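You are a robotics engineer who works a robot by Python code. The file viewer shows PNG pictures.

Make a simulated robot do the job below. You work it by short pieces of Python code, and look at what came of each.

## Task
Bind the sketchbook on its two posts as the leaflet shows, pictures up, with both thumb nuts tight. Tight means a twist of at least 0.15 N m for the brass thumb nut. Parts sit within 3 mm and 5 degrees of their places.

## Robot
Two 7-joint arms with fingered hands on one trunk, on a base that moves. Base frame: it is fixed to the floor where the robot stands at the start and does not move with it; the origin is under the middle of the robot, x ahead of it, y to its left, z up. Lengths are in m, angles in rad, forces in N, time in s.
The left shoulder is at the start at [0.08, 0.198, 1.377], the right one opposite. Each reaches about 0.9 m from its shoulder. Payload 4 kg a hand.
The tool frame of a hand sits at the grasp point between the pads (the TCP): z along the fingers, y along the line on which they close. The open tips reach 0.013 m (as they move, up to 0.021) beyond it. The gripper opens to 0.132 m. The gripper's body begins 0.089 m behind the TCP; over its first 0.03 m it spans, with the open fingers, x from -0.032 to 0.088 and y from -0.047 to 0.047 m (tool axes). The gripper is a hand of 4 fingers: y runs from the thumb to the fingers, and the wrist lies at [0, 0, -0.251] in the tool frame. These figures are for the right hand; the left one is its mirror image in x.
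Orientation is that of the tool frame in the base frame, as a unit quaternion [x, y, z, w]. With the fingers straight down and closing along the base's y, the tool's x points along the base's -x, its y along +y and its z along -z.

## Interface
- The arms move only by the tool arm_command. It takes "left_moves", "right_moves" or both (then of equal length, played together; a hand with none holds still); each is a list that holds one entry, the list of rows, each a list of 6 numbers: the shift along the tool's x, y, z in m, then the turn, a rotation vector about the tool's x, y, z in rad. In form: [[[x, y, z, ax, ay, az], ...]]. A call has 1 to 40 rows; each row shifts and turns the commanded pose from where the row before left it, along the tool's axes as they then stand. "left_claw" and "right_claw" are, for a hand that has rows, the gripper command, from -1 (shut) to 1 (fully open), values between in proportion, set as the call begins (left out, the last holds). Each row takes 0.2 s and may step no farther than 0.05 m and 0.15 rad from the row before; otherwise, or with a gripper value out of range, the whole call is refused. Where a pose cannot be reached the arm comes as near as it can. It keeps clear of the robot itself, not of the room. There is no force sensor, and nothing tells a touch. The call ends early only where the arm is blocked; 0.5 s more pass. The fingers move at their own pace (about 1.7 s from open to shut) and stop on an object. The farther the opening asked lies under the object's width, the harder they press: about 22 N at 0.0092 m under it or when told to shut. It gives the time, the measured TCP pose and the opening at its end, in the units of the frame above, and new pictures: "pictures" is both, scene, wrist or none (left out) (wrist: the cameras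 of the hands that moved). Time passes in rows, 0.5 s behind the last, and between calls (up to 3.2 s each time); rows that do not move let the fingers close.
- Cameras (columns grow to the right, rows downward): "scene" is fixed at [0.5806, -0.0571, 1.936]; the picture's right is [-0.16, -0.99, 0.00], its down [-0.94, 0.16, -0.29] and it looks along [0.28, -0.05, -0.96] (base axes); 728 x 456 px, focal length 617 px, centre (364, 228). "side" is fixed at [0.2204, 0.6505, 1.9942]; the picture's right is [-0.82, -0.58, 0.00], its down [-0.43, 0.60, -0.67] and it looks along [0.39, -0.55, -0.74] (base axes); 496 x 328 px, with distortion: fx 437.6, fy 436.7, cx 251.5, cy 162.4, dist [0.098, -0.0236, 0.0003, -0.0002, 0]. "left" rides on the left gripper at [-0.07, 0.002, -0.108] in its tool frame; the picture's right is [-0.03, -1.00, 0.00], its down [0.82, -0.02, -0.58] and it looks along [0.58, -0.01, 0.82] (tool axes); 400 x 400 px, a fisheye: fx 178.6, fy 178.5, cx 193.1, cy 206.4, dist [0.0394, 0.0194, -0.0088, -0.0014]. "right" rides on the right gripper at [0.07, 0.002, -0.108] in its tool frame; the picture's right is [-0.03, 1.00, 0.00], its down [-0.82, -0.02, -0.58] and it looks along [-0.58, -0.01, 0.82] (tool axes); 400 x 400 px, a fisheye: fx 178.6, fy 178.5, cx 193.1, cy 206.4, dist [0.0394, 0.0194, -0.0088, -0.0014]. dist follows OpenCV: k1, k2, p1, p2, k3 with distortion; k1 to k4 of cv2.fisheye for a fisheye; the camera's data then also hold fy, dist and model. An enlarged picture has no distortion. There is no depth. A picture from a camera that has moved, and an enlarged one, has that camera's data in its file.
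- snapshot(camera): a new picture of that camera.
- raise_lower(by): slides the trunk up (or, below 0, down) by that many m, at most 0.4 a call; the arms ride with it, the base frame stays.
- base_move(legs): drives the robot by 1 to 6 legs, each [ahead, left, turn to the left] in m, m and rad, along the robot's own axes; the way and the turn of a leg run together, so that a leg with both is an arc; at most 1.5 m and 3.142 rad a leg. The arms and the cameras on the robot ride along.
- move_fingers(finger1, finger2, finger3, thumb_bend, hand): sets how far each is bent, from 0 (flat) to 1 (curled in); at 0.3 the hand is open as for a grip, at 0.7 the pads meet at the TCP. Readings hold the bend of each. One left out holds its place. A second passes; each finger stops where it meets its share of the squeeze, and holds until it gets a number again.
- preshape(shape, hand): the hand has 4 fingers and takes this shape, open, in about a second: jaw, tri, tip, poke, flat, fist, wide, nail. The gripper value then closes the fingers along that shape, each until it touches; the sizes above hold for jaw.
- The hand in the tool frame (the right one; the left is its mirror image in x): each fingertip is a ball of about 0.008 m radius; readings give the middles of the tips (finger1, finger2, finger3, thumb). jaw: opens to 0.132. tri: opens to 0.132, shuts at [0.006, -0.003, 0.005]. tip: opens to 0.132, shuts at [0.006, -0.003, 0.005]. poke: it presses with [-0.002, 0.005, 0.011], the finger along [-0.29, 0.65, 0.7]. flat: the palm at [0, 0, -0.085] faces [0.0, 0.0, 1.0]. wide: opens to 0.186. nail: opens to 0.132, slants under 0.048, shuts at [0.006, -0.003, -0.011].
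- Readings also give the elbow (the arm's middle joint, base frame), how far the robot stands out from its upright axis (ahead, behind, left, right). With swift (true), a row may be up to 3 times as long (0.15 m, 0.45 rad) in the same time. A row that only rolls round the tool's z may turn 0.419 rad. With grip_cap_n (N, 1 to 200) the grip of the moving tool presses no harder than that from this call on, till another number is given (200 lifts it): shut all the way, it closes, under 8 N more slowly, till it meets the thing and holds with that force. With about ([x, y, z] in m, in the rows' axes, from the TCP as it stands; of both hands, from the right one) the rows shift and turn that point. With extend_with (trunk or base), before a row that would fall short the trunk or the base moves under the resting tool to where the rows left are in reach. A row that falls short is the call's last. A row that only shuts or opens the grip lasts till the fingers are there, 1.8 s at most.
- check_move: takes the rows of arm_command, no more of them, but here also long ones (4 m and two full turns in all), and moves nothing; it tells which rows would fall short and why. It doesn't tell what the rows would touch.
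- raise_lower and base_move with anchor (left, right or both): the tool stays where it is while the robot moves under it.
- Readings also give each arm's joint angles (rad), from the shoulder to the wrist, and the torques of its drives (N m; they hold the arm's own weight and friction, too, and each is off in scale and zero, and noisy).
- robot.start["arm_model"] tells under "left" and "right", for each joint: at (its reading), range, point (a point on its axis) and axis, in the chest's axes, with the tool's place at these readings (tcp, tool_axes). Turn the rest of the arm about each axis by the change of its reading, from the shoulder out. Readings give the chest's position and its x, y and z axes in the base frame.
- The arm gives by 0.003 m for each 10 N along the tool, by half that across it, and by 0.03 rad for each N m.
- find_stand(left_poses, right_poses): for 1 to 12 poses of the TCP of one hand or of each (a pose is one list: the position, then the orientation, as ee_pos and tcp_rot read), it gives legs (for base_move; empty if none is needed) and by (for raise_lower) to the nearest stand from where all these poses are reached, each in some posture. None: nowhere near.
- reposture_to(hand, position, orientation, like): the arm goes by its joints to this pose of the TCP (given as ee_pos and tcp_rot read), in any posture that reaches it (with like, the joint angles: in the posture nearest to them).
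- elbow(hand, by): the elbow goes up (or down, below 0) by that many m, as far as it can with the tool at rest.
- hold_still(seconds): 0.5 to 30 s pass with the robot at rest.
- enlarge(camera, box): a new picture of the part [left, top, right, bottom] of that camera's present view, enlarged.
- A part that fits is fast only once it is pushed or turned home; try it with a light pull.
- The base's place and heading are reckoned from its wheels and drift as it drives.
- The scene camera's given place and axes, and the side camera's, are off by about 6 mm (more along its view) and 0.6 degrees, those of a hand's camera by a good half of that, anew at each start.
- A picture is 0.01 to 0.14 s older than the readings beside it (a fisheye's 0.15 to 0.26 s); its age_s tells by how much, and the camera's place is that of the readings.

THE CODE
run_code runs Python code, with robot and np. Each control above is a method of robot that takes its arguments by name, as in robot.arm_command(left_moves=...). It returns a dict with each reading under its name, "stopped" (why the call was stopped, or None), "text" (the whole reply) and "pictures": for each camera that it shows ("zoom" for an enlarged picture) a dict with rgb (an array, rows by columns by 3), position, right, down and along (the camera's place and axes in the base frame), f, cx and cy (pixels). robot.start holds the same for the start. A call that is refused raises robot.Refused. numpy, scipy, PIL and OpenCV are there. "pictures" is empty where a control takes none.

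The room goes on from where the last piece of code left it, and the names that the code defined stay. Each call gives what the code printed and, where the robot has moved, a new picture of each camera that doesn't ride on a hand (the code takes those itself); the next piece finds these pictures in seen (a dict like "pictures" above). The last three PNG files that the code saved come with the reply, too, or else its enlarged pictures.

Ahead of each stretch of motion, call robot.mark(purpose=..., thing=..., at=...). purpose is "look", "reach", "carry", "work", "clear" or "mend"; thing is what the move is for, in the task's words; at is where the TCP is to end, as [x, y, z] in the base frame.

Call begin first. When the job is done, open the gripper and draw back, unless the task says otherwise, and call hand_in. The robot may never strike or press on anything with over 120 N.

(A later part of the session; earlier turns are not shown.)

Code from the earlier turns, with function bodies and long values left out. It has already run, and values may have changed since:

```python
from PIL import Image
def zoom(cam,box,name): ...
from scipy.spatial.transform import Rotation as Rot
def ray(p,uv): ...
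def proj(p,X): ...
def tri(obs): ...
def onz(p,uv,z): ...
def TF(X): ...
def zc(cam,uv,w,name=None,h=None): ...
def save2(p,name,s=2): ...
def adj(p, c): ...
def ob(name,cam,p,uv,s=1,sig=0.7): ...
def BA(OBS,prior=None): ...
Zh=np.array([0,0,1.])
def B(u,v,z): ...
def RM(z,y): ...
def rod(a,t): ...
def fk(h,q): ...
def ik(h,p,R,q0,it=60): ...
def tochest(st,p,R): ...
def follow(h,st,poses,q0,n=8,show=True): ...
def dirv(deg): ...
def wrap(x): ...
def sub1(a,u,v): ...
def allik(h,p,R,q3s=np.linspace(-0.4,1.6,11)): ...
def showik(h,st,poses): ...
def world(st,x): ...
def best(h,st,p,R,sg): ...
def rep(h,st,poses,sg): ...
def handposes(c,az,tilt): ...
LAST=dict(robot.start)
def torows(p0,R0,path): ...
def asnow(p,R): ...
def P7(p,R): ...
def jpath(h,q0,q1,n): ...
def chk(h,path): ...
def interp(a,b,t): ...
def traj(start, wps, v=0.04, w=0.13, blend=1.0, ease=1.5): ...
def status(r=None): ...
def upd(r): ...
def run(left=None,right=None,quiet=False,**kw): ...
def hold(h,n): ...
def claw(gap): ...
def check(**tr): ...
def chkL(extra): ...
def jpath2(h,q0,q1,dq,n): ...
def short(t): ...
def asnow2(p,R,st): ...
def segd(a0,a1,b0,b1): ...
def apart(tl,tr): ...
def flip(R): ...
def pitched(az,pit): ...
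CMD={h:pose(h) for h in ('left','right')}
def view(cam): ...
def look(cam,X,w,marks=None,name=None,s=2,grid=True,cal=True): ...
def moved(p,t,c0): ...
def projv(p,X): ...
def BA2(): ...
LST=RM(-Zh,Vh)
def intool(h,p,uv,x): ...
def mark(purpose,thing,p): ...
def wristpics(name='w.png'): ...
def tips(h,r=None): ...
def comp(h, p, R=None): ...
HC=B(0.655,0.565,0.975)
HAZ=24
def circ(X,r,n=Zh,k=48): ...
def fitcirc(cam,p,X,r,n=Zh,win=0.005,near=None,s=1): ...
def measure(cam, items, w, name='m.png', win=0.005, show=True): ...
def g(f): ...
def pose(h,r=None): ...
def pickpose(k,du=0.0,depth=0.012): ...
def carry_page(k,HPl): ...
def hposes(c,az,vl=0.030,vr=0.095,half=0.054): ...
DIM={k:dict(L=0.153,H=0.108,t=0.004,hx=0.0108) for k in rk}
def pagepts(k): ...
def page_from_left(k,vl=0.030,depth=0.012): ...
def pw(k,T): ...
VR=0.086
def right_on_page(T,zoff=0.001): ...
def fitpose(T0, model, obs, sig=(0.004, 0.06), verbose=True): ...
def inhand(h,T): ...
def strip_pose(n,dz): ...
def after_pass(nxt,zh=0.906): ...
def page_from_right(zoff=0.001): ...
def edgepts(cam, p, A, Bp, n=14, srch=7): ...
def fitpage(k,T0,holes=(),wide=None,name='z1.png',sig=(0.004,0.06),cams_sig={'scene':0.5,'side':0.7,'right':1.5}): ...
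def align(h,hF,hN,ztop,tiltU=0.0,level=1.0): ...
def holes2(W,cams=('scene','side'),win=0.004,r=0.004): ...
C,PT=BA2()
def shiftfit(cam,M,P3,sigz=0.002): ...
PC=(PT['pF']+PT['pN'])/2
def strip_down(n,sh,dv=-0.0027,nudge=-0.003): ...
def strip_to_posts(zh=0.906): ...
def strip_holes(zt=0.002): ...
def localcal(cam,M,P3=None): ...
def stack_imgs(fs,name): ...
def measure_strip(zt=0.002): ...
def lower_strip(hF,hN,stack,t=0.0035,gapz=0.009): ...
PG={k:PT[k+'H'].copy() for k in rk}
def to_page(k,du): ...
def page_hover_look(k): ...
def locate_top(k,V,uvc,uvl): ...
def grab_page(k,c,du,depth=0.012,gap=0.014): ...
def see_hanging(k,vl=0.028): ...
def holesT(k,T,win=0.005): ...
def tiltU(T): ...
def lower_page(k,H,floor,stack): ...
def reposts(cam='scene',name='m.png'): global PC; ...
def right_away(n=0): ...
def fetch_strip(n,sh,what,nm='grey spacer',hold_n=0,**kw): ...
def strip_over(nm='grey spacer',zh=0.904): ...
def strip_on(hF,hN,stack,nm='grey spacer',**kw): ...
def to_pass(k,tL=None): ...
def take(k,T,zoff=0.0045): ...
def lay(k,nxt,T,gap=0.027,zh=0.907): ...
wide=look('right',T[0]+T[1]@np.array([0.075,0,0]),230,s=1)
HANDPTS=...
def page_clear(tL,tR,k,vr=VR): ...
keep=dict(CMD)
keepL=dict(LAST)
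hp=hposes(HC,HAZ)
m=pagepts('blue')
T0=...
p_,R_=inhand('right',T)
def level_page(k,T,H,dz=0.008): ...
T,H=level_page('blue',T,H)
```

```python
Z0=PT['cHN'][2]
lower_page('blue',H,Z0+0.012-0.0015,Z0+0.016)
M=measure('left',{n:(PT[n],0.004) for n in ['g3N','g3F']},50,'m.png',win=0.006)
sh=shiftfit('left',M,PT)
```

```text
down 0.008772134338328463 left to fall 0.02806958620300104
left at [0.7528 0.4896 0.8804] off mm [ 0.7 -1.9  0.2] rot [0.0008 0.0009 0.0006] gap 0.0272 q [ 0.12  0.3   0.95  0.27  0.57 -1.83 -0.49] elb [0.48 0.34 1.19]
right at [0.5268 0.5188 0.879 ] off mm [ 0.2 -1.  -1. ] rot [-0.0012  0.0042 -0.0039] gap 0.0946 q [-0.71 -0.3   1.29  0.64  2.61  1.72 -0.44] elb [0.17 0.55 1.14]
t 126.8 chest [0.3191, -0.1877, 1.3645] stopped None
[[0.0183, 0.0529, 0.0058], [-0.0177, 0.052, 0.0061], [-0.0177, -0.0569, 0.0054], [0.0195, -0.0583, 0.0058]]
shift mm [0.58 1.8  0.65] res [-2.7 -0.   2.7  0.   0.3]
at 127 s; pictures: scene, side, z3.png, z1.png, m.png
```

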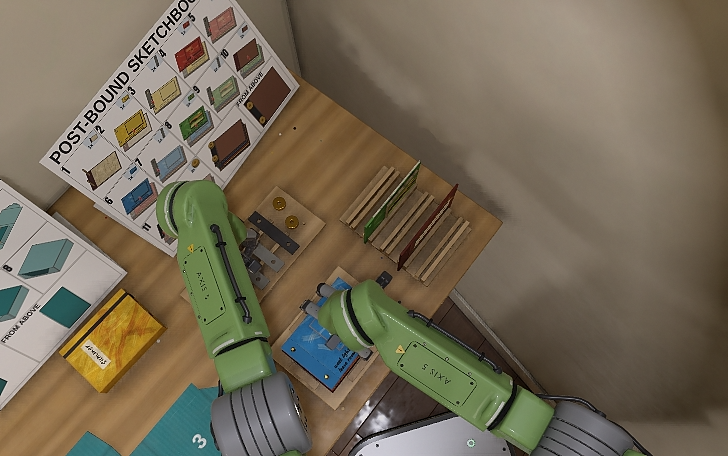

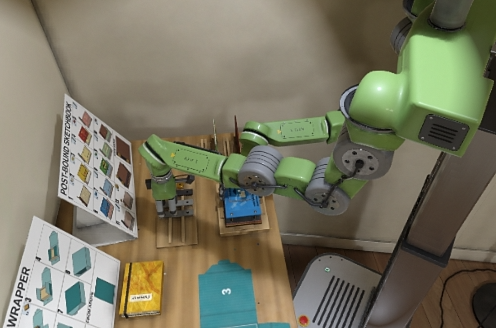

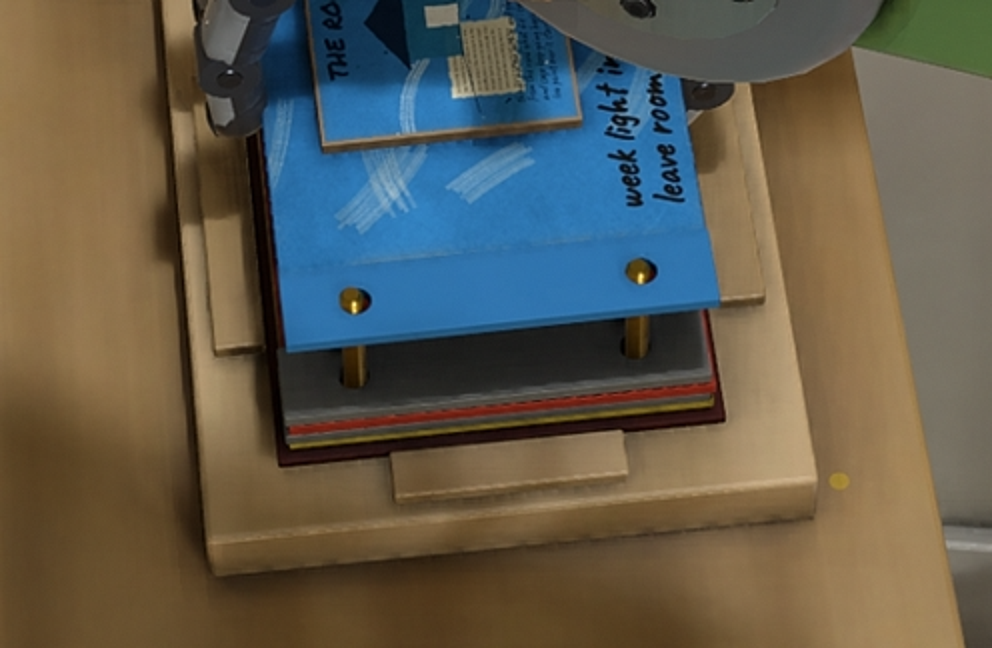

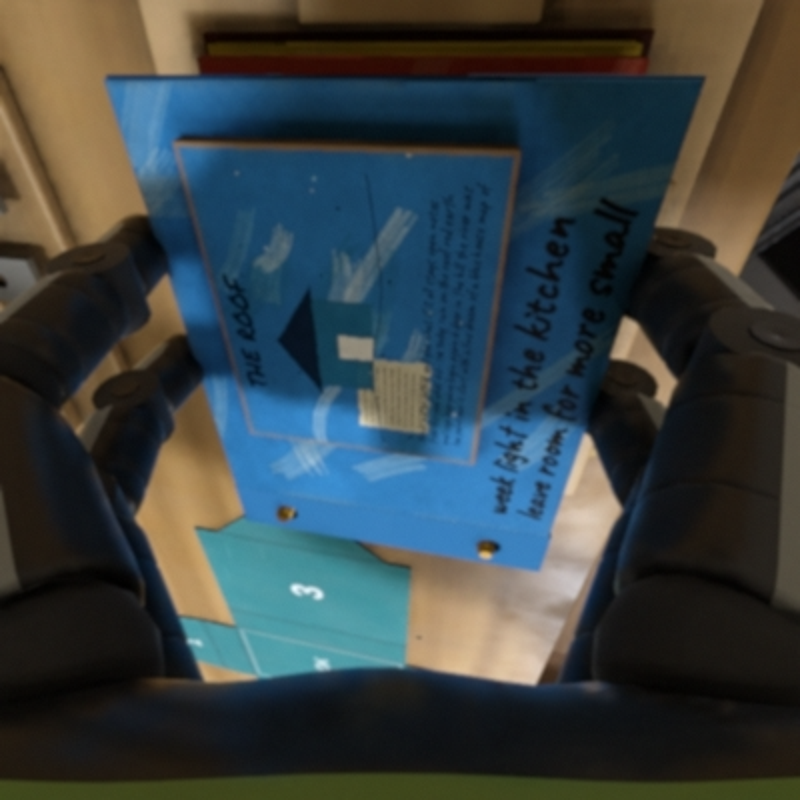

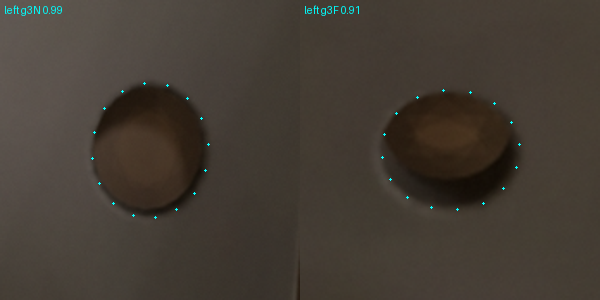

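```python
mark('clear','blue page',pose('right')[0])
r=run(right=hold('right',1),right_claw=1.0)
_=look('side',PC-0.02*Zh,80,None,'z3.png');reposts()
```

```text
left at [0.7528 0.4897 0.8804] off mm [ 0.6 -1.8  0.2] rot [0.0008 0.0009 0.0006] gap 0.0272 q [ 0.12  0.3   0.95  0.27  0.57 -1.83 -0.49] elb [0.48 0.34 1.19]
right at [0.5278 0.5191 0.8798] off mm [ 1.3 -0.7 -0.2] rot [ 0.0014  0.0052 -0.004 ] gap 0.1319 q [-0.71 -0.3   1.29  0.64  2.61  1.72 -0.45] elb [0.17 0.55 1.14]
t 128.1 chest [0.319, -0.1877, 1.3645] stopped None
pF moved [0.36 0.01 0.  ]
pN moved [ 0.34 -0.33  0.  ]
at 128 s; pictures: scene, side, z3.png, m.png
```

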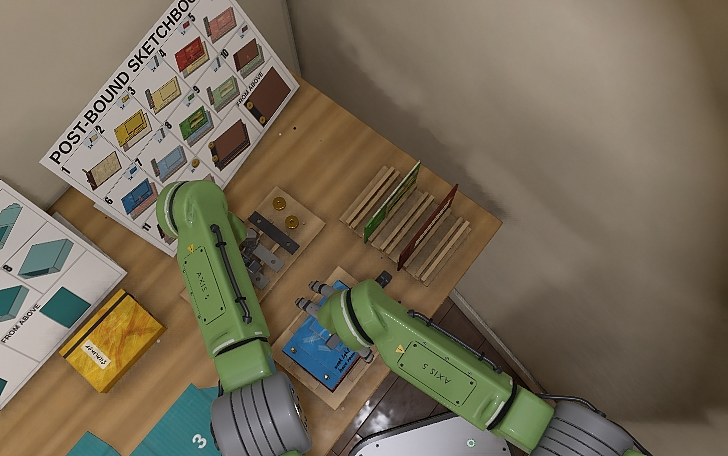

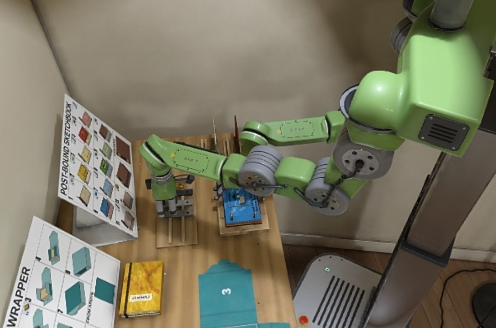

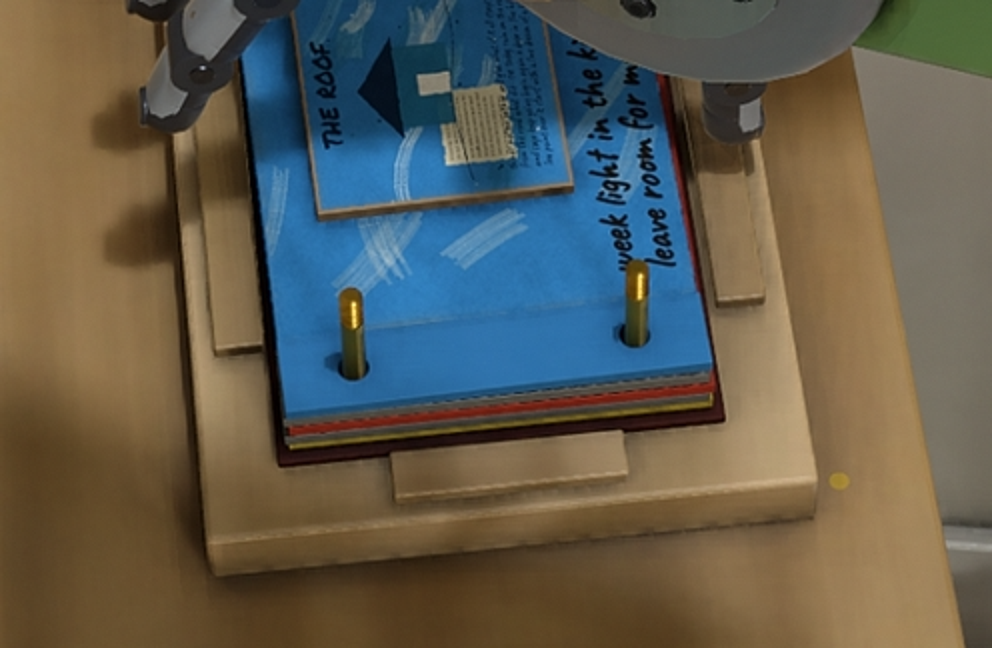

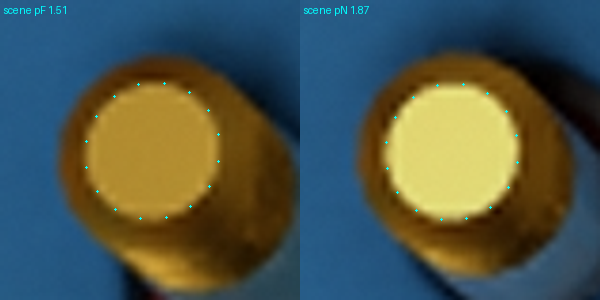

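```python
fetch_strip('g3',sh,'blue page')
```

```text
every row is in reach
left 
[0.7546 0.4853 0.8426] 0.019 [[-0.018, 0.0175, 0.0049], [0.0186, 0.0155, 0.0047], [0.018, -0.017, 0.0046], [-0.0172, -0.0159, 0.0044]]
left at [0.7544 0.4855 0.8543] off mm [-0.  -1.3 -0.6] rot [ 0.0015 -0.001  -0.007 ] gap 0.0191 q [ 0.14  0.34  0.85  0.26  0.54 -1.75 -0.54] elb [0.49 0.34 1.18]
right at [0.376  0.5725 0.9499] off mm [ 1.  -2.5 -0.1] rot [-0.0004 -0.001  -0.0082] gap 0.1319 q [-0.93 -0.89  0.27  1.79  0.71  0.68  2.16] elb [-0.13  0.62  1.1 ]
t 134.4 chest [0.3183, -0.1889, 1.3645] stopped None
0.0191
at 134 s; pictures: scene, side, z1.png
```

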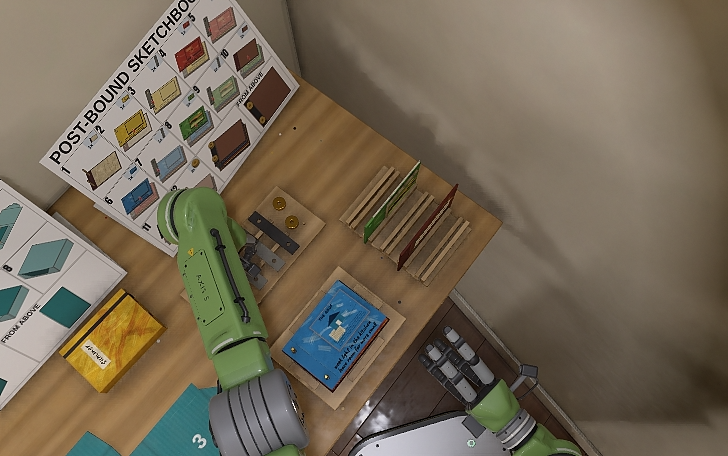

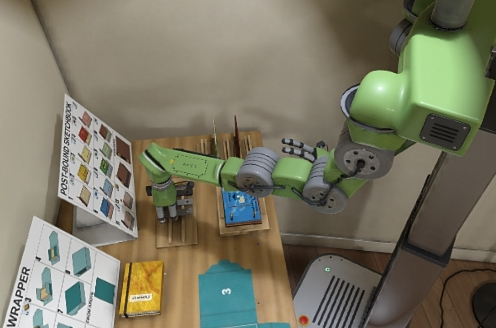

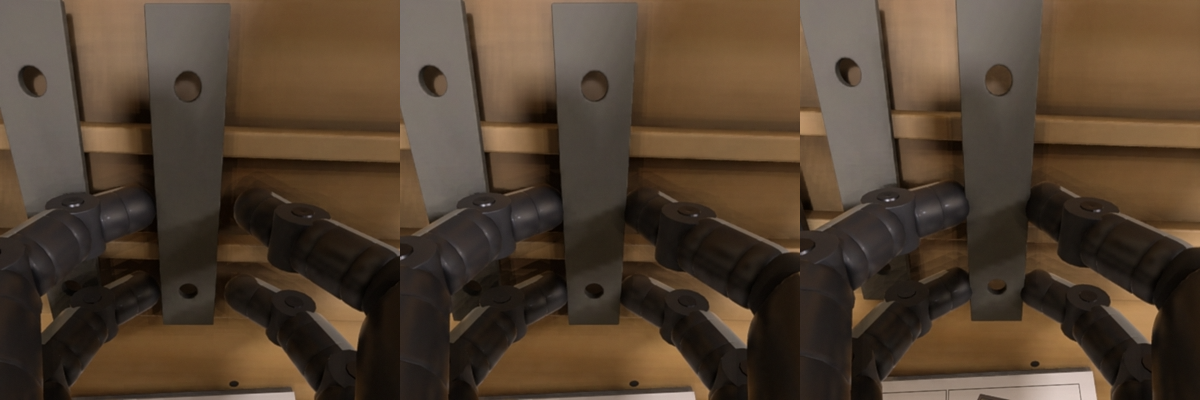

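```python
hF,hN=strip_over()
```

```text
every row is in reach
left 
left at [0.5459 0.4329 0.9052] off mm [-0.6 -1.   0.6] rot [ 0.0027  0.0016 -0.0056] gap 0.0191 q [-0.03 -0.8   1.49  1.03  0.72 -2.12 -0.19] elb [0.3  0.25 1.15]
right at [0.374  0.5718 0.9495] off mm [-1.  -3.2 -0.5] rot [-0.0004 -0.001  -0.0082] gap 0.1319 q [-0.93 -0.9   0.32  1.73  0.69  0.7   2.18] elb [-0.13  0.62  1.11]
t 137.0 chest [0.3162, -0.1903, 1.3716] stopped None
0.0191
local cal [ 0.8 -1.  -1.5  0.6 -1.   1.4] res [ 0.4 -0.2 -0.2  0.2 -0.2  0. ]
hN off [-0.27  0.95 10.47] 0.0003 hF off [-0.28 -0.3  11.09] | by pose [ 0.7 -0.4 11.6]
at 137 s; pictures: scene, side, m.png, z2.png
```

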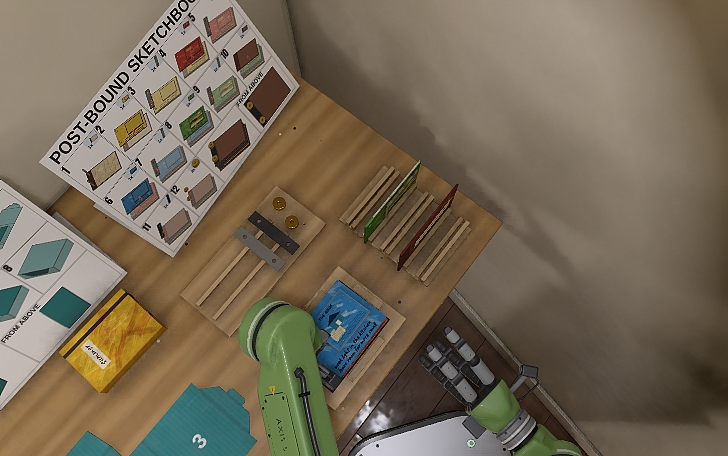

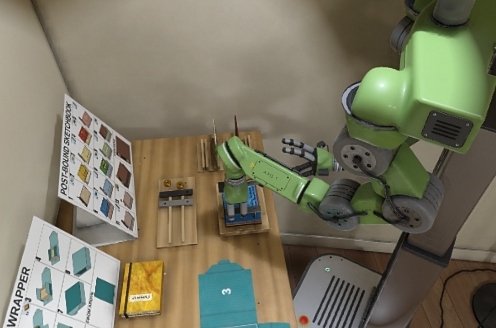

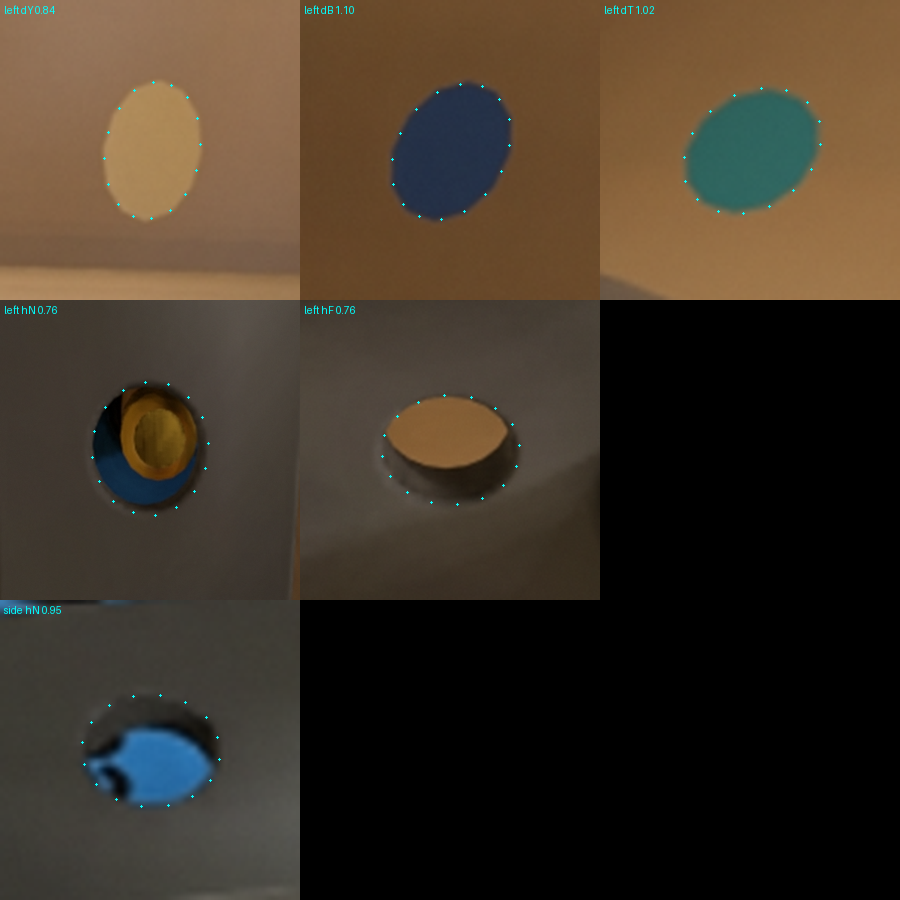

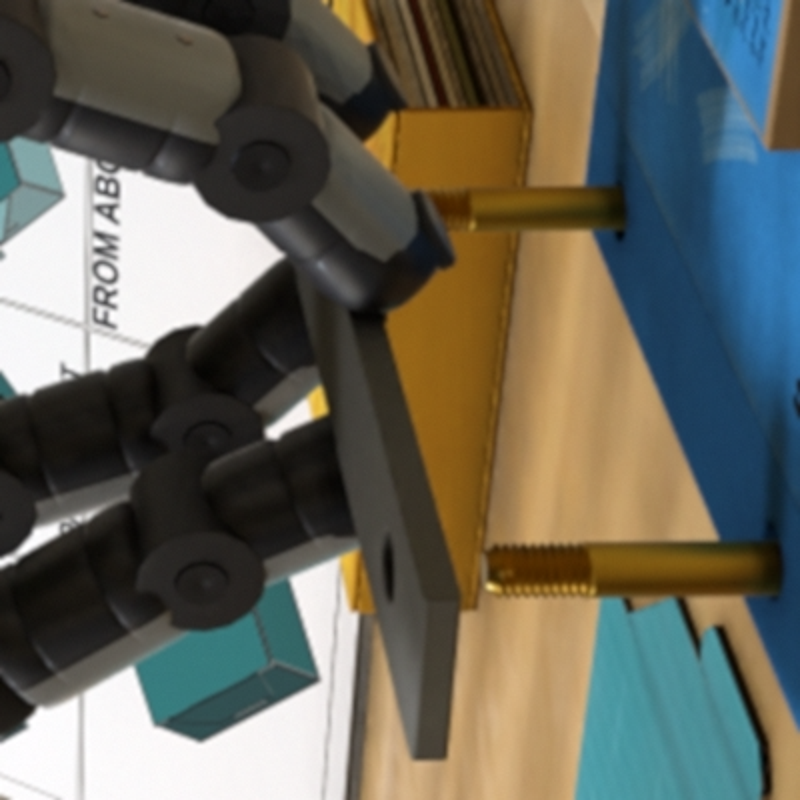

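```python
strip_on(hF,hN,Z0+0.020,t=0.004,gapz=0.008)
```

```text
left at [0.546  0.432  0.8749] off mm [-0.8 -2.   0.5] rot [-0.0004  0.0021 -0.004 ] gap 0.0192 q [-0.02 -0.76  1.4   1.01  0.68 -2.03 -0.27] elb [0.3  0.25 1.14]
right at [0.3737 0.5717 0.9496] off mm [-1.3 -3.3 -0.4] rot [-0.0004 -0.001  -0.0082] gap 0.1319 q [-0.93 -0.9   0.32  1.73  0.69  0.7   2.18] elb [-0.13  0.62  1.11]
t 139.3 chest [0.3157, -0.1906, 1.3717] stopped None
at 139 s; pictures: scene, side, z1.png
```

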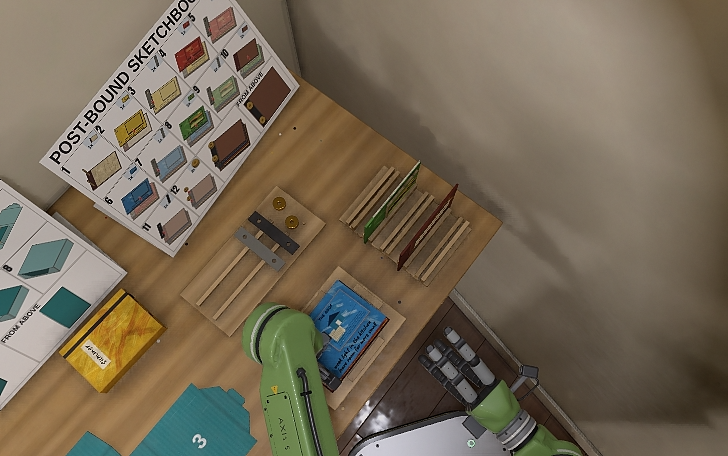

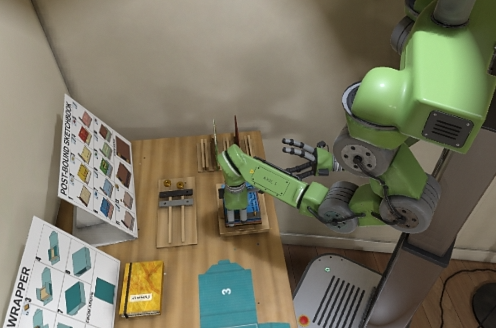

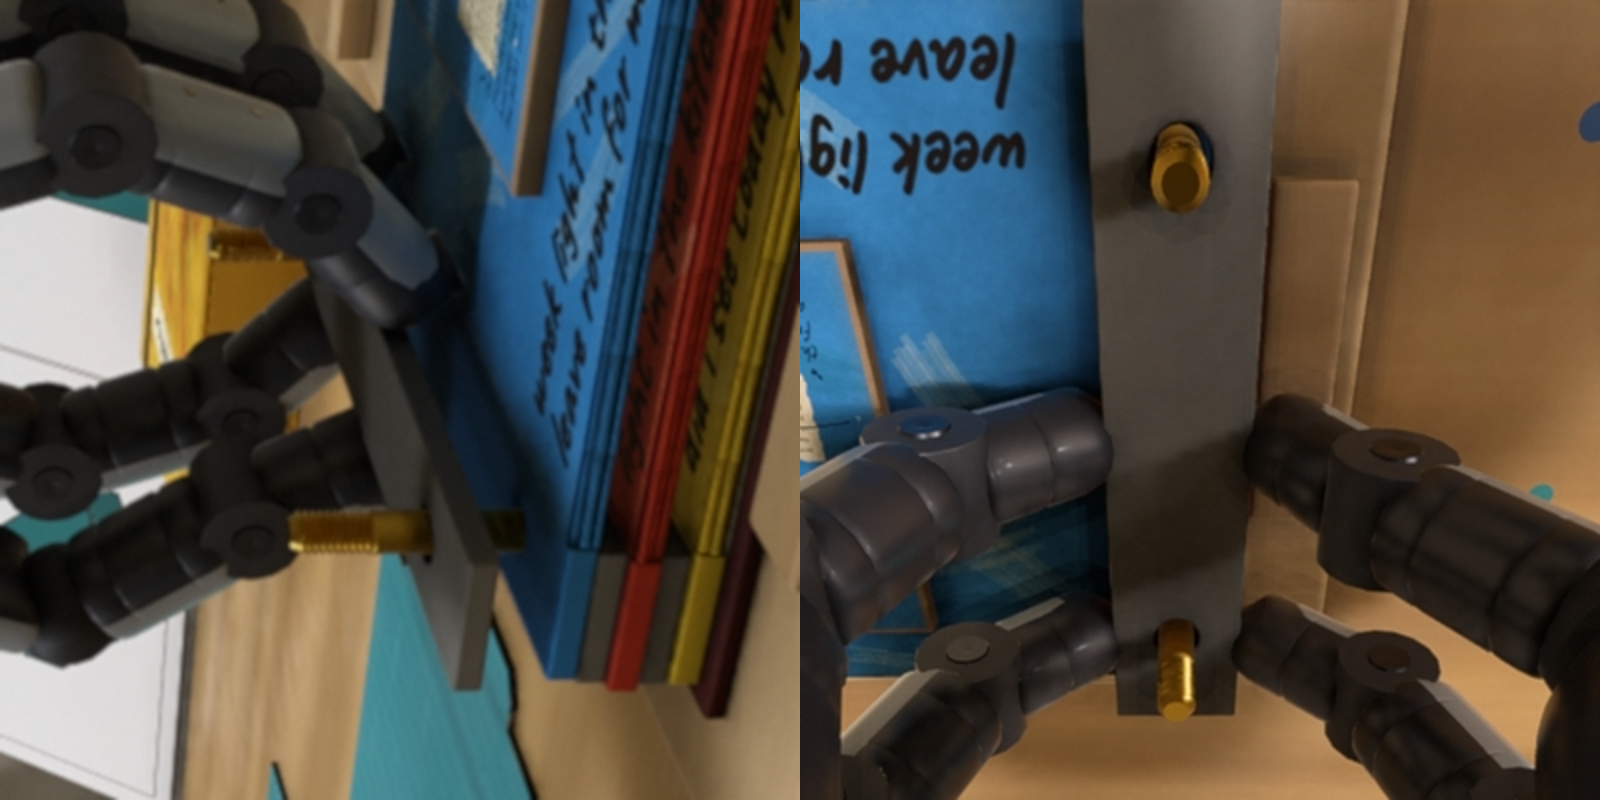

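```python
PG['green']+=B(0,-0.003,0);PG['cover']+=B(0.003,-0.003,0)
tL=to_page('green',0.002);print(len(tL),check(left=tL))
mark('reach','green page',tL[-1][0])
r=run(left=tL,left_claw=claw(0.027))
V1=page_hover_look('green')
V2=look('right',PC-0.02*Zh,60,None,'z2.png')
```

```text
19 every row is in reach
left 
left at [0.5935 0.6898 0.951 ] off mm [ 1.2 -2.8  0.6] rot [ 0.0014  0.0013 -0.0054] gap 0.0263 q [-0.36  0.4   0.8   0.53  0.75 -2.15 -1.42] elb [0.42 0.43 1.19]
right at [0.3743 0.574  0.9503] off mm [-0.7 -1.   0.3] rot [-0.0017 -0.001  -0.0057] gap 0.1319 q [-0.94 -0.91  0.33  1.74  0.69  0.7   2.18] elb [-0.13  0.62  1.11]
t 145.0 chest [0.3174, -0.1901, 1.3705] stopped None
at 145 s; pictures: scene, side, z1.png, z2.png
```

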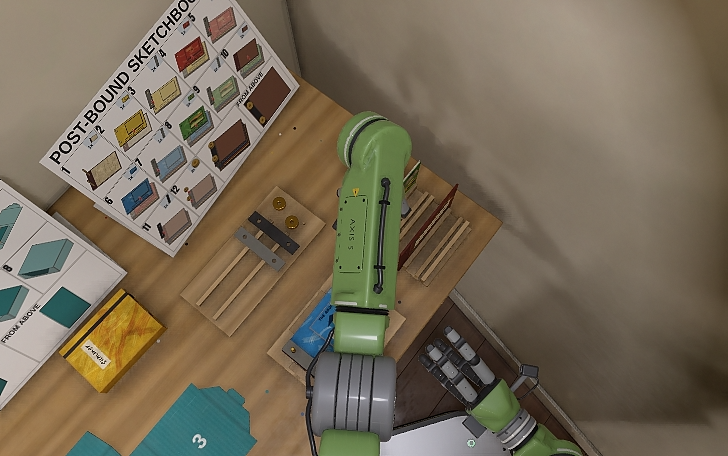

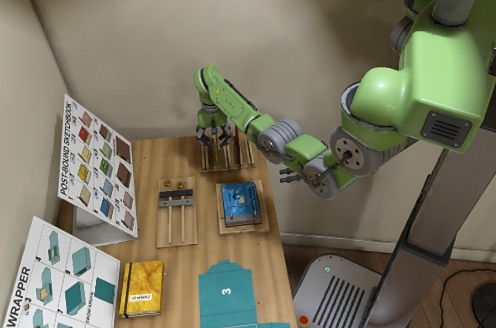

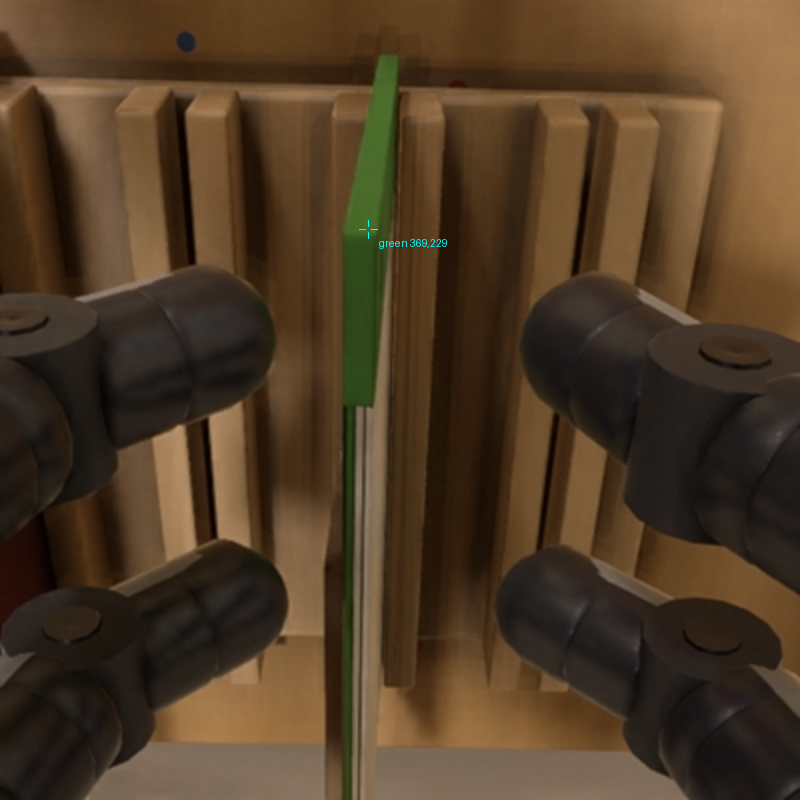

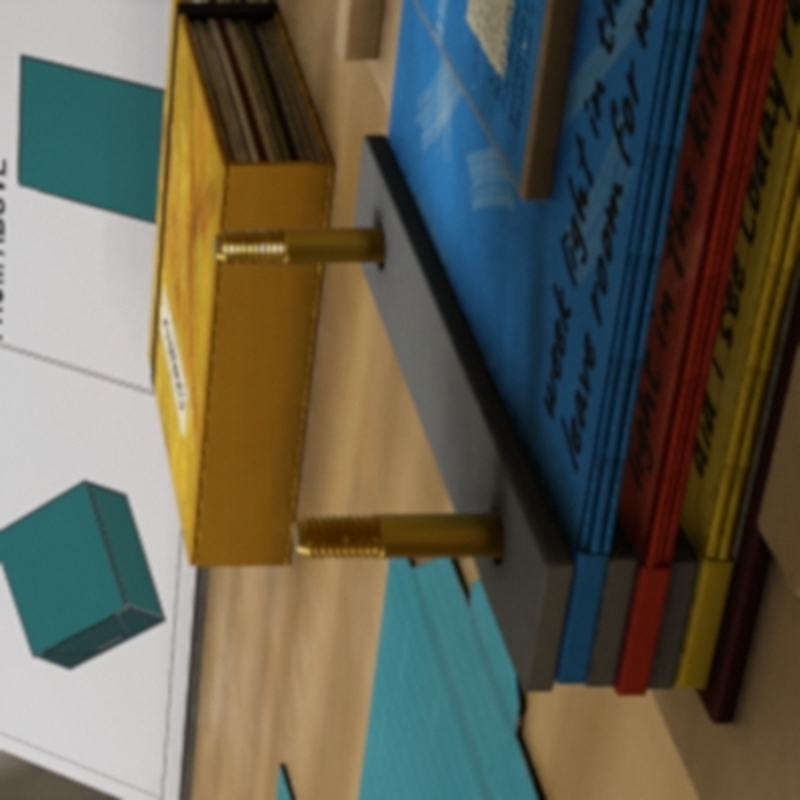

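```python
c=locate_top('green',V1,(361,232),(358,405))
grab_page('green',c+B(0,0.001,0),0.0015,gap=0.015)
```

```text
corner [0.5887 0.6609 0.936 ] moved mm [-0.9  0.3  0. ] strip width [-0.0001  0.0217  0.    ]
[0.5901 0.6924 0.9286] [[-0.0173, 0.0073, 0.0047], [0.0186, 0.0068, 0.0047], [0.0182, -0.0085, 0.0048], [-0.0187, -0.0072, 0.0047]]
left at [0.5894 0.6937 0.9368] off mm [ 0.4 -1.   0.4] rot [ 0.0032  0.0004 -0.0068] gap 0.0002 q [-0.36  0.41  0.76  0.54  0.72 -2.1  -1.43] elb [0.42 0.44 1.18]
right at [0.3743 0.574  0.9504] off mm [-0.7 -1.   0.4] rot [-0.0017 -0.001  -0.0057] gap 0.1319 q [-0.94 -0.91  0.33  1.74  0.69  0.7   2.18] elb [-0.13  0.62  1.11]
t 148.6 chest [0.3174, -0.19, 1.3705] stopped None
[[-0.0173, 0.0073, 0.0047], [0.0186, 0.0068, 0.0047], [0.0177, -0.0067, 0.0052], [-0.0175, -0.007, 0.0045]]
at 149 s; pictures: scene, side, z1.png
```

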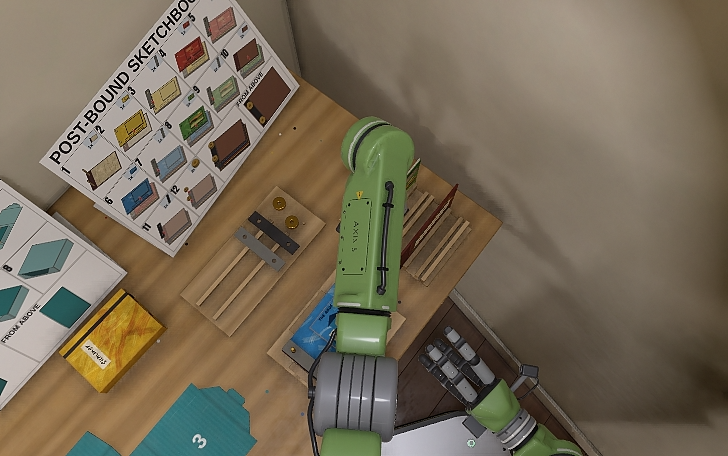

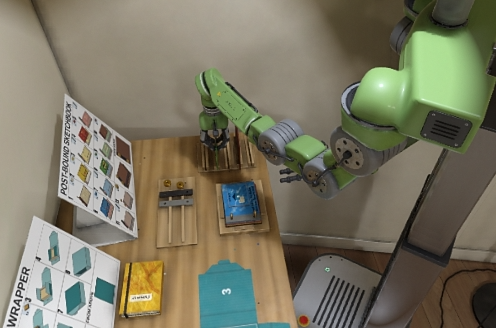

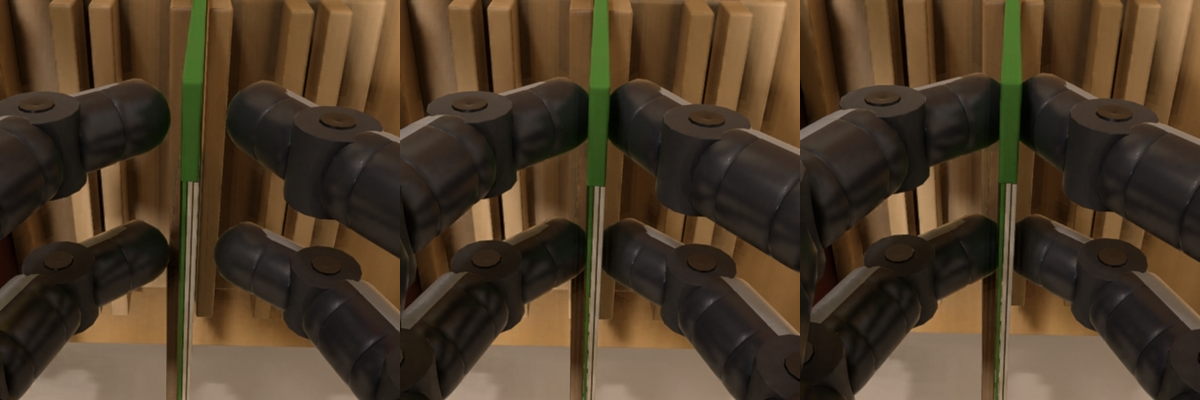

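```python
r=to_pass('green')
Tc,V2=see_hanging('green',vl=0.03)
```

```text
16 20 every row is in reach
left  [0.25 0.24 0.24 0.23 0.23 0.22 0.22 0.23 0.23 0.25 0.26 0.27 0.27 0.25 0.23 0.19 0.16 0.13 0.1  0.09]
left at [0.6746 0.5217 1.0218] off mm [ 1.1 -1.8  0.2] rot [-0.0028  0.0024 -0.008 ] gap 0.0002 q [-0.01  0.07  1.18  0.73  1.09 -2.63 -1.83] elb [0.44 0.35 1.18]
right at [0.6141 0.5712 0.9756] off mm [ 0.6 -2.2  1. ] rot [ 0.0022  0.0018 -0.0064] gap 0.1319 q [-0.9  -0.24  0.51  1.16  1.18  0.83  1.58] elb [0.1  0.55 1.06]
t 153.6 chest [0.3186, -0.1888, 1.3696] stopped None
page fit: shift mm [-1.1  0.9 -0.1] turn deg [-0.3  -0.19 -0.53] inliers 70 71 hole res []
page fit: shift mm [-0. -0. -0.] turn deg [ 0.04 -0.01 -0.01] inliers 70 71 hole res []
grip point in tool [-0.0018  0.0018  0.0357]
at 154 s; pictures: scene, side, z1.png, z2.png
```

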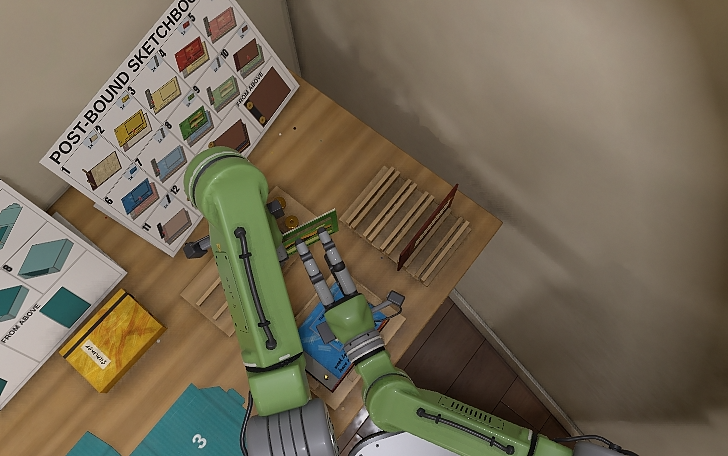

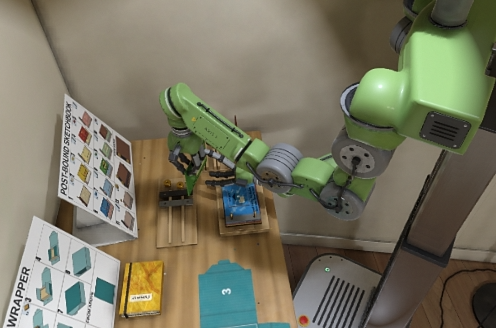

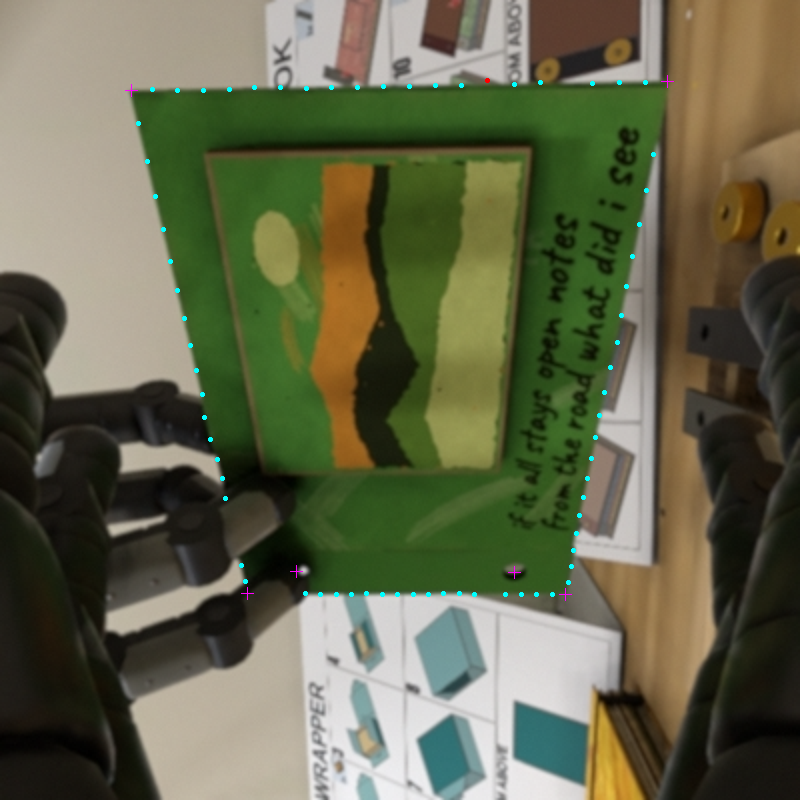

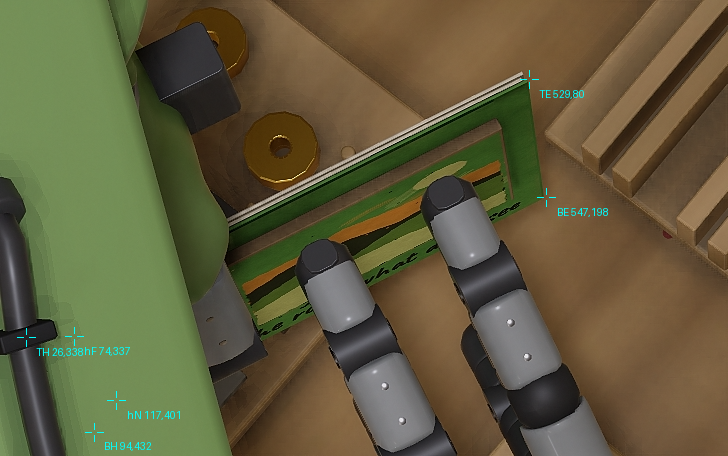

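```python
T=take('green',Tc,zoff=0.005)
def left_leave(nxt):
    p0,R0=CMD['left'];e=R0[:,0];m_=interp((p0,R0),nxt,0.45)[1]
    return hold('left',3)+traj(CMD['left'],[(p0+0.020*Zh-0.015*e,R0,0.015),(p0+0.022*Zh-0.085*e+B(0.02,0,0),R0),(B(0.775,0.425,1.0),m_),nxt],v=0.04,w=0.145)
LWAIT=comp('left',B(0.765,0.445,0.90),LST)
tL=left_leave(LWAIT);print(len(tL),check(left=tL),page_clear(tL,[CMD['right']],'green'))
```

```text
page fit: shift mm [0.5 1.4 1.2] turn deg [ 0.33 -0.22 -0.16] inliers 74 76 hole res []
grip point in tool [ 0.0014 -0.0018  0.0068]
left at [0.6746 0.5216 1.0219] off mm [ 1.1 -2.   0.3] rot [-0.0012  0.0012 -0.0052] gap 0.0002 q [-0.01  0.07  1.19  0.73  1.09 -2.63 -1.83] elb [0.44 0.35 1.18]
right at [0.644  0.5835 0.9738] off mm [ 0.2 -1.7 -1. ] rot [ 0.0021  0.0023 -0.0061] gap 0.1084 q [-0.83 -0.15  0.49  1.09  1.2   0.72  1.62] elb [0.12 0.55 1.06]
t 156.9 chest [0.3187, -0.1888, 1.3696] stopped None
page fit: shift mm [ 0.2 -0.7 -0.7] turn deg [-0.01 -0.21  0.05] inliers 68 73 hole res []
held at [array([-0.0181, -0.0545,  0.0035]), array([ 0.0179, -0.0545,  0.0032]), array([-0.0183,  0.0535,  0.0041]), array([0.0177, 0.0535, 0.0038])] [[0.0177, 0.061, 0.0059], [-0.0182, 0.0602, 0.0049], [-0.0178, -0.0633, 0.005], [0.0199, -0.062, 0.0051]]
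22 every row is in reach
left  [ 6.  6.  6.  6.  6.  3. 20. 39. 41. 42. 43. 44. 48. 51. 52. 46. 41. 39. 39. 42. 36. 31.]
at 157 s; pictures: scene, side, z1.png, z2.png
```

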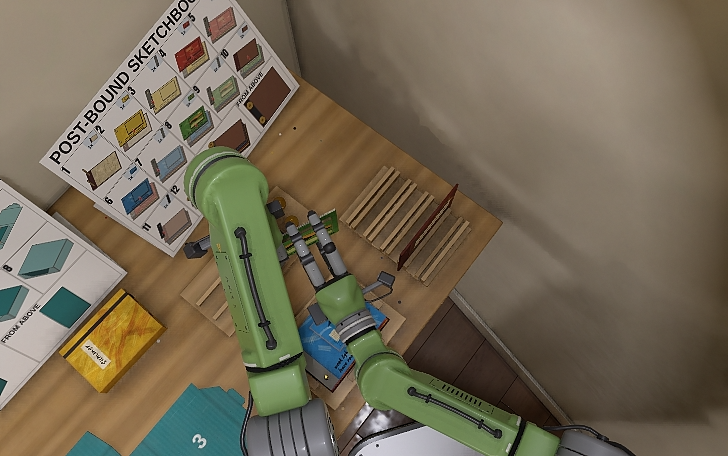

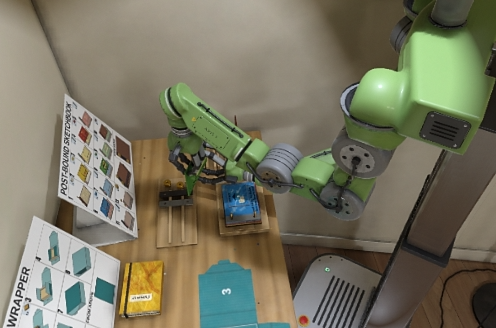

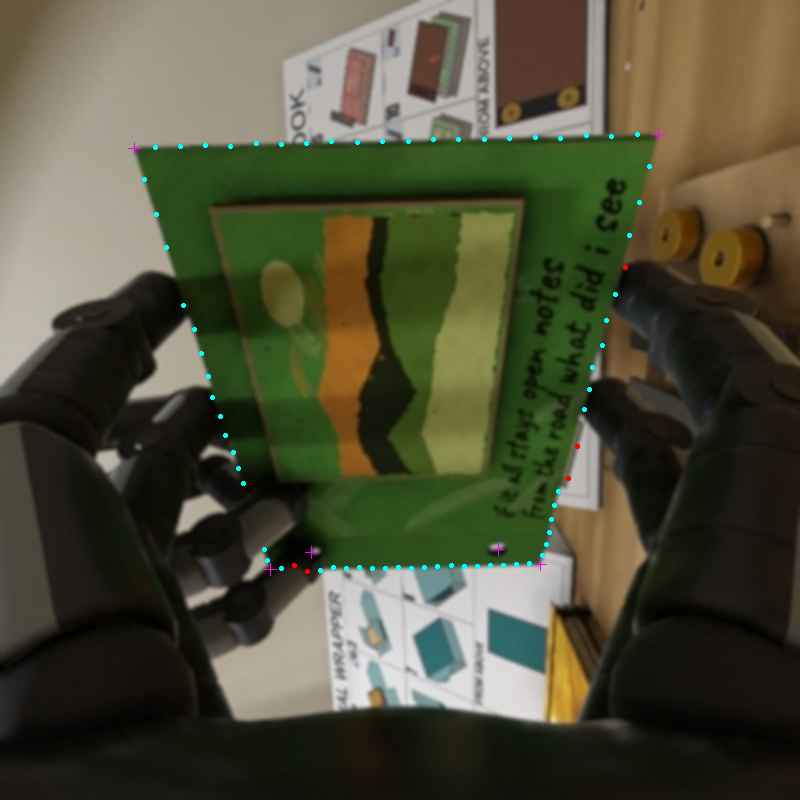

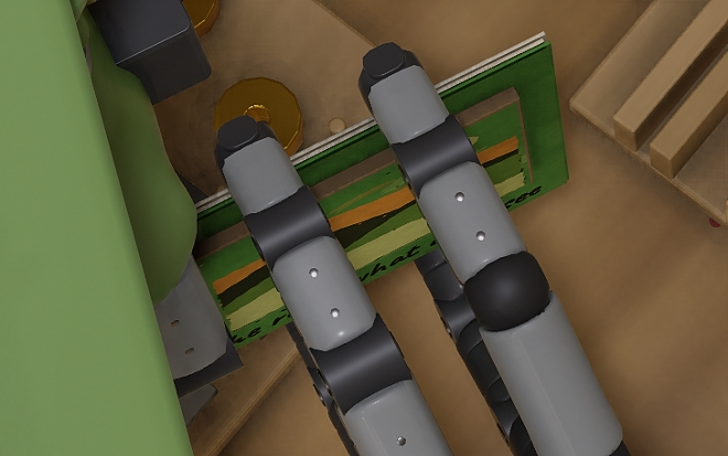

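```python
def left_leave(nxt):
    p0,R0=CMD['left'];e=R0[:,0];m_=interp((p0,R0),nxt,0.45)[1]
    return hold('left',3)+traj(CMD['left'],[(p0+0.022*Zh-0.015*e,R0,0.015),(p0+0.024*Zh-0.08*e,R0),(B(0.775,0.42,1.0),m_),nxt],v=0.04,w=0.145)
tL=left_leave(LWAIT);t=check(left=tL);print(len(tL),t,page_clear(tL,[CMD['right']],'green'));assert 'every row' in t
mark('clear','green page',tL[-1][0])
r=run(left=tL,left_claw=claw(0.027));print(r['right_fingertips'])
def held(k,T):
    T=fitpage(k,T);p_,R_=inhand('right',T);h=DIM[k]['H']/2;print('held at',[(p_+R_@np.array([VR+dx,y,0])).round(4) for y in(h,-h) for dx in(-0.018,0.018)]);return T
T=held('green',T)
```

```text
22 every row is in reach
left  [ 6.  6.  6.  6.  6.  9. 18. 30. 35. 37. 40. 44. 50. 53. 54. 48. 42. 40. 40. 43. 36. 31.]
left at [0.7649 0.4454 0.8985] off mm [ 0.9 -1.6 -1.2] rot [-0.0049 -0.0002 -0.0001] gap 0.0264 q [ 0.21  0.24  1.02  0.31  0.61 -1.9  -0.55] elb [0.48 0.32 1.19]
right at [0.6441 0.5832 0.9738] off mm [ 0.2 -2.  -1. ] rot [ 0.0021  0.0023 -0.0061] gap 0.1051 q [-0.83 -0.13  0.43  1.14  1.21  0.72  1.61] elb [0.12 0.54 1.05]
t 162.9 chest [0.319, -0.1885, 1.3726] stopped None
[[0.0178, 0.059, 0.0062], [-0.0174, 0.0582, 0.0057], [-0.0184, -0.0603, 0.0056], [0.0182, -0.06, 0.0049]]
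page fit: shift mm [-3.1 -1.7 -0.1] turn deg [-0.41  1.66  0.2 ] inliers 70 77 hole res []
held at [array([-0.0184, -0.0546,  0.0024]), array([ 0.0176, -0.0547,  0.0032]), array([-0.0181,  0.0534,  0.0022]), array([0.0178, 0.0533, 0.003 ])]
at 163 s; pictures: scene, side, z1.png
```

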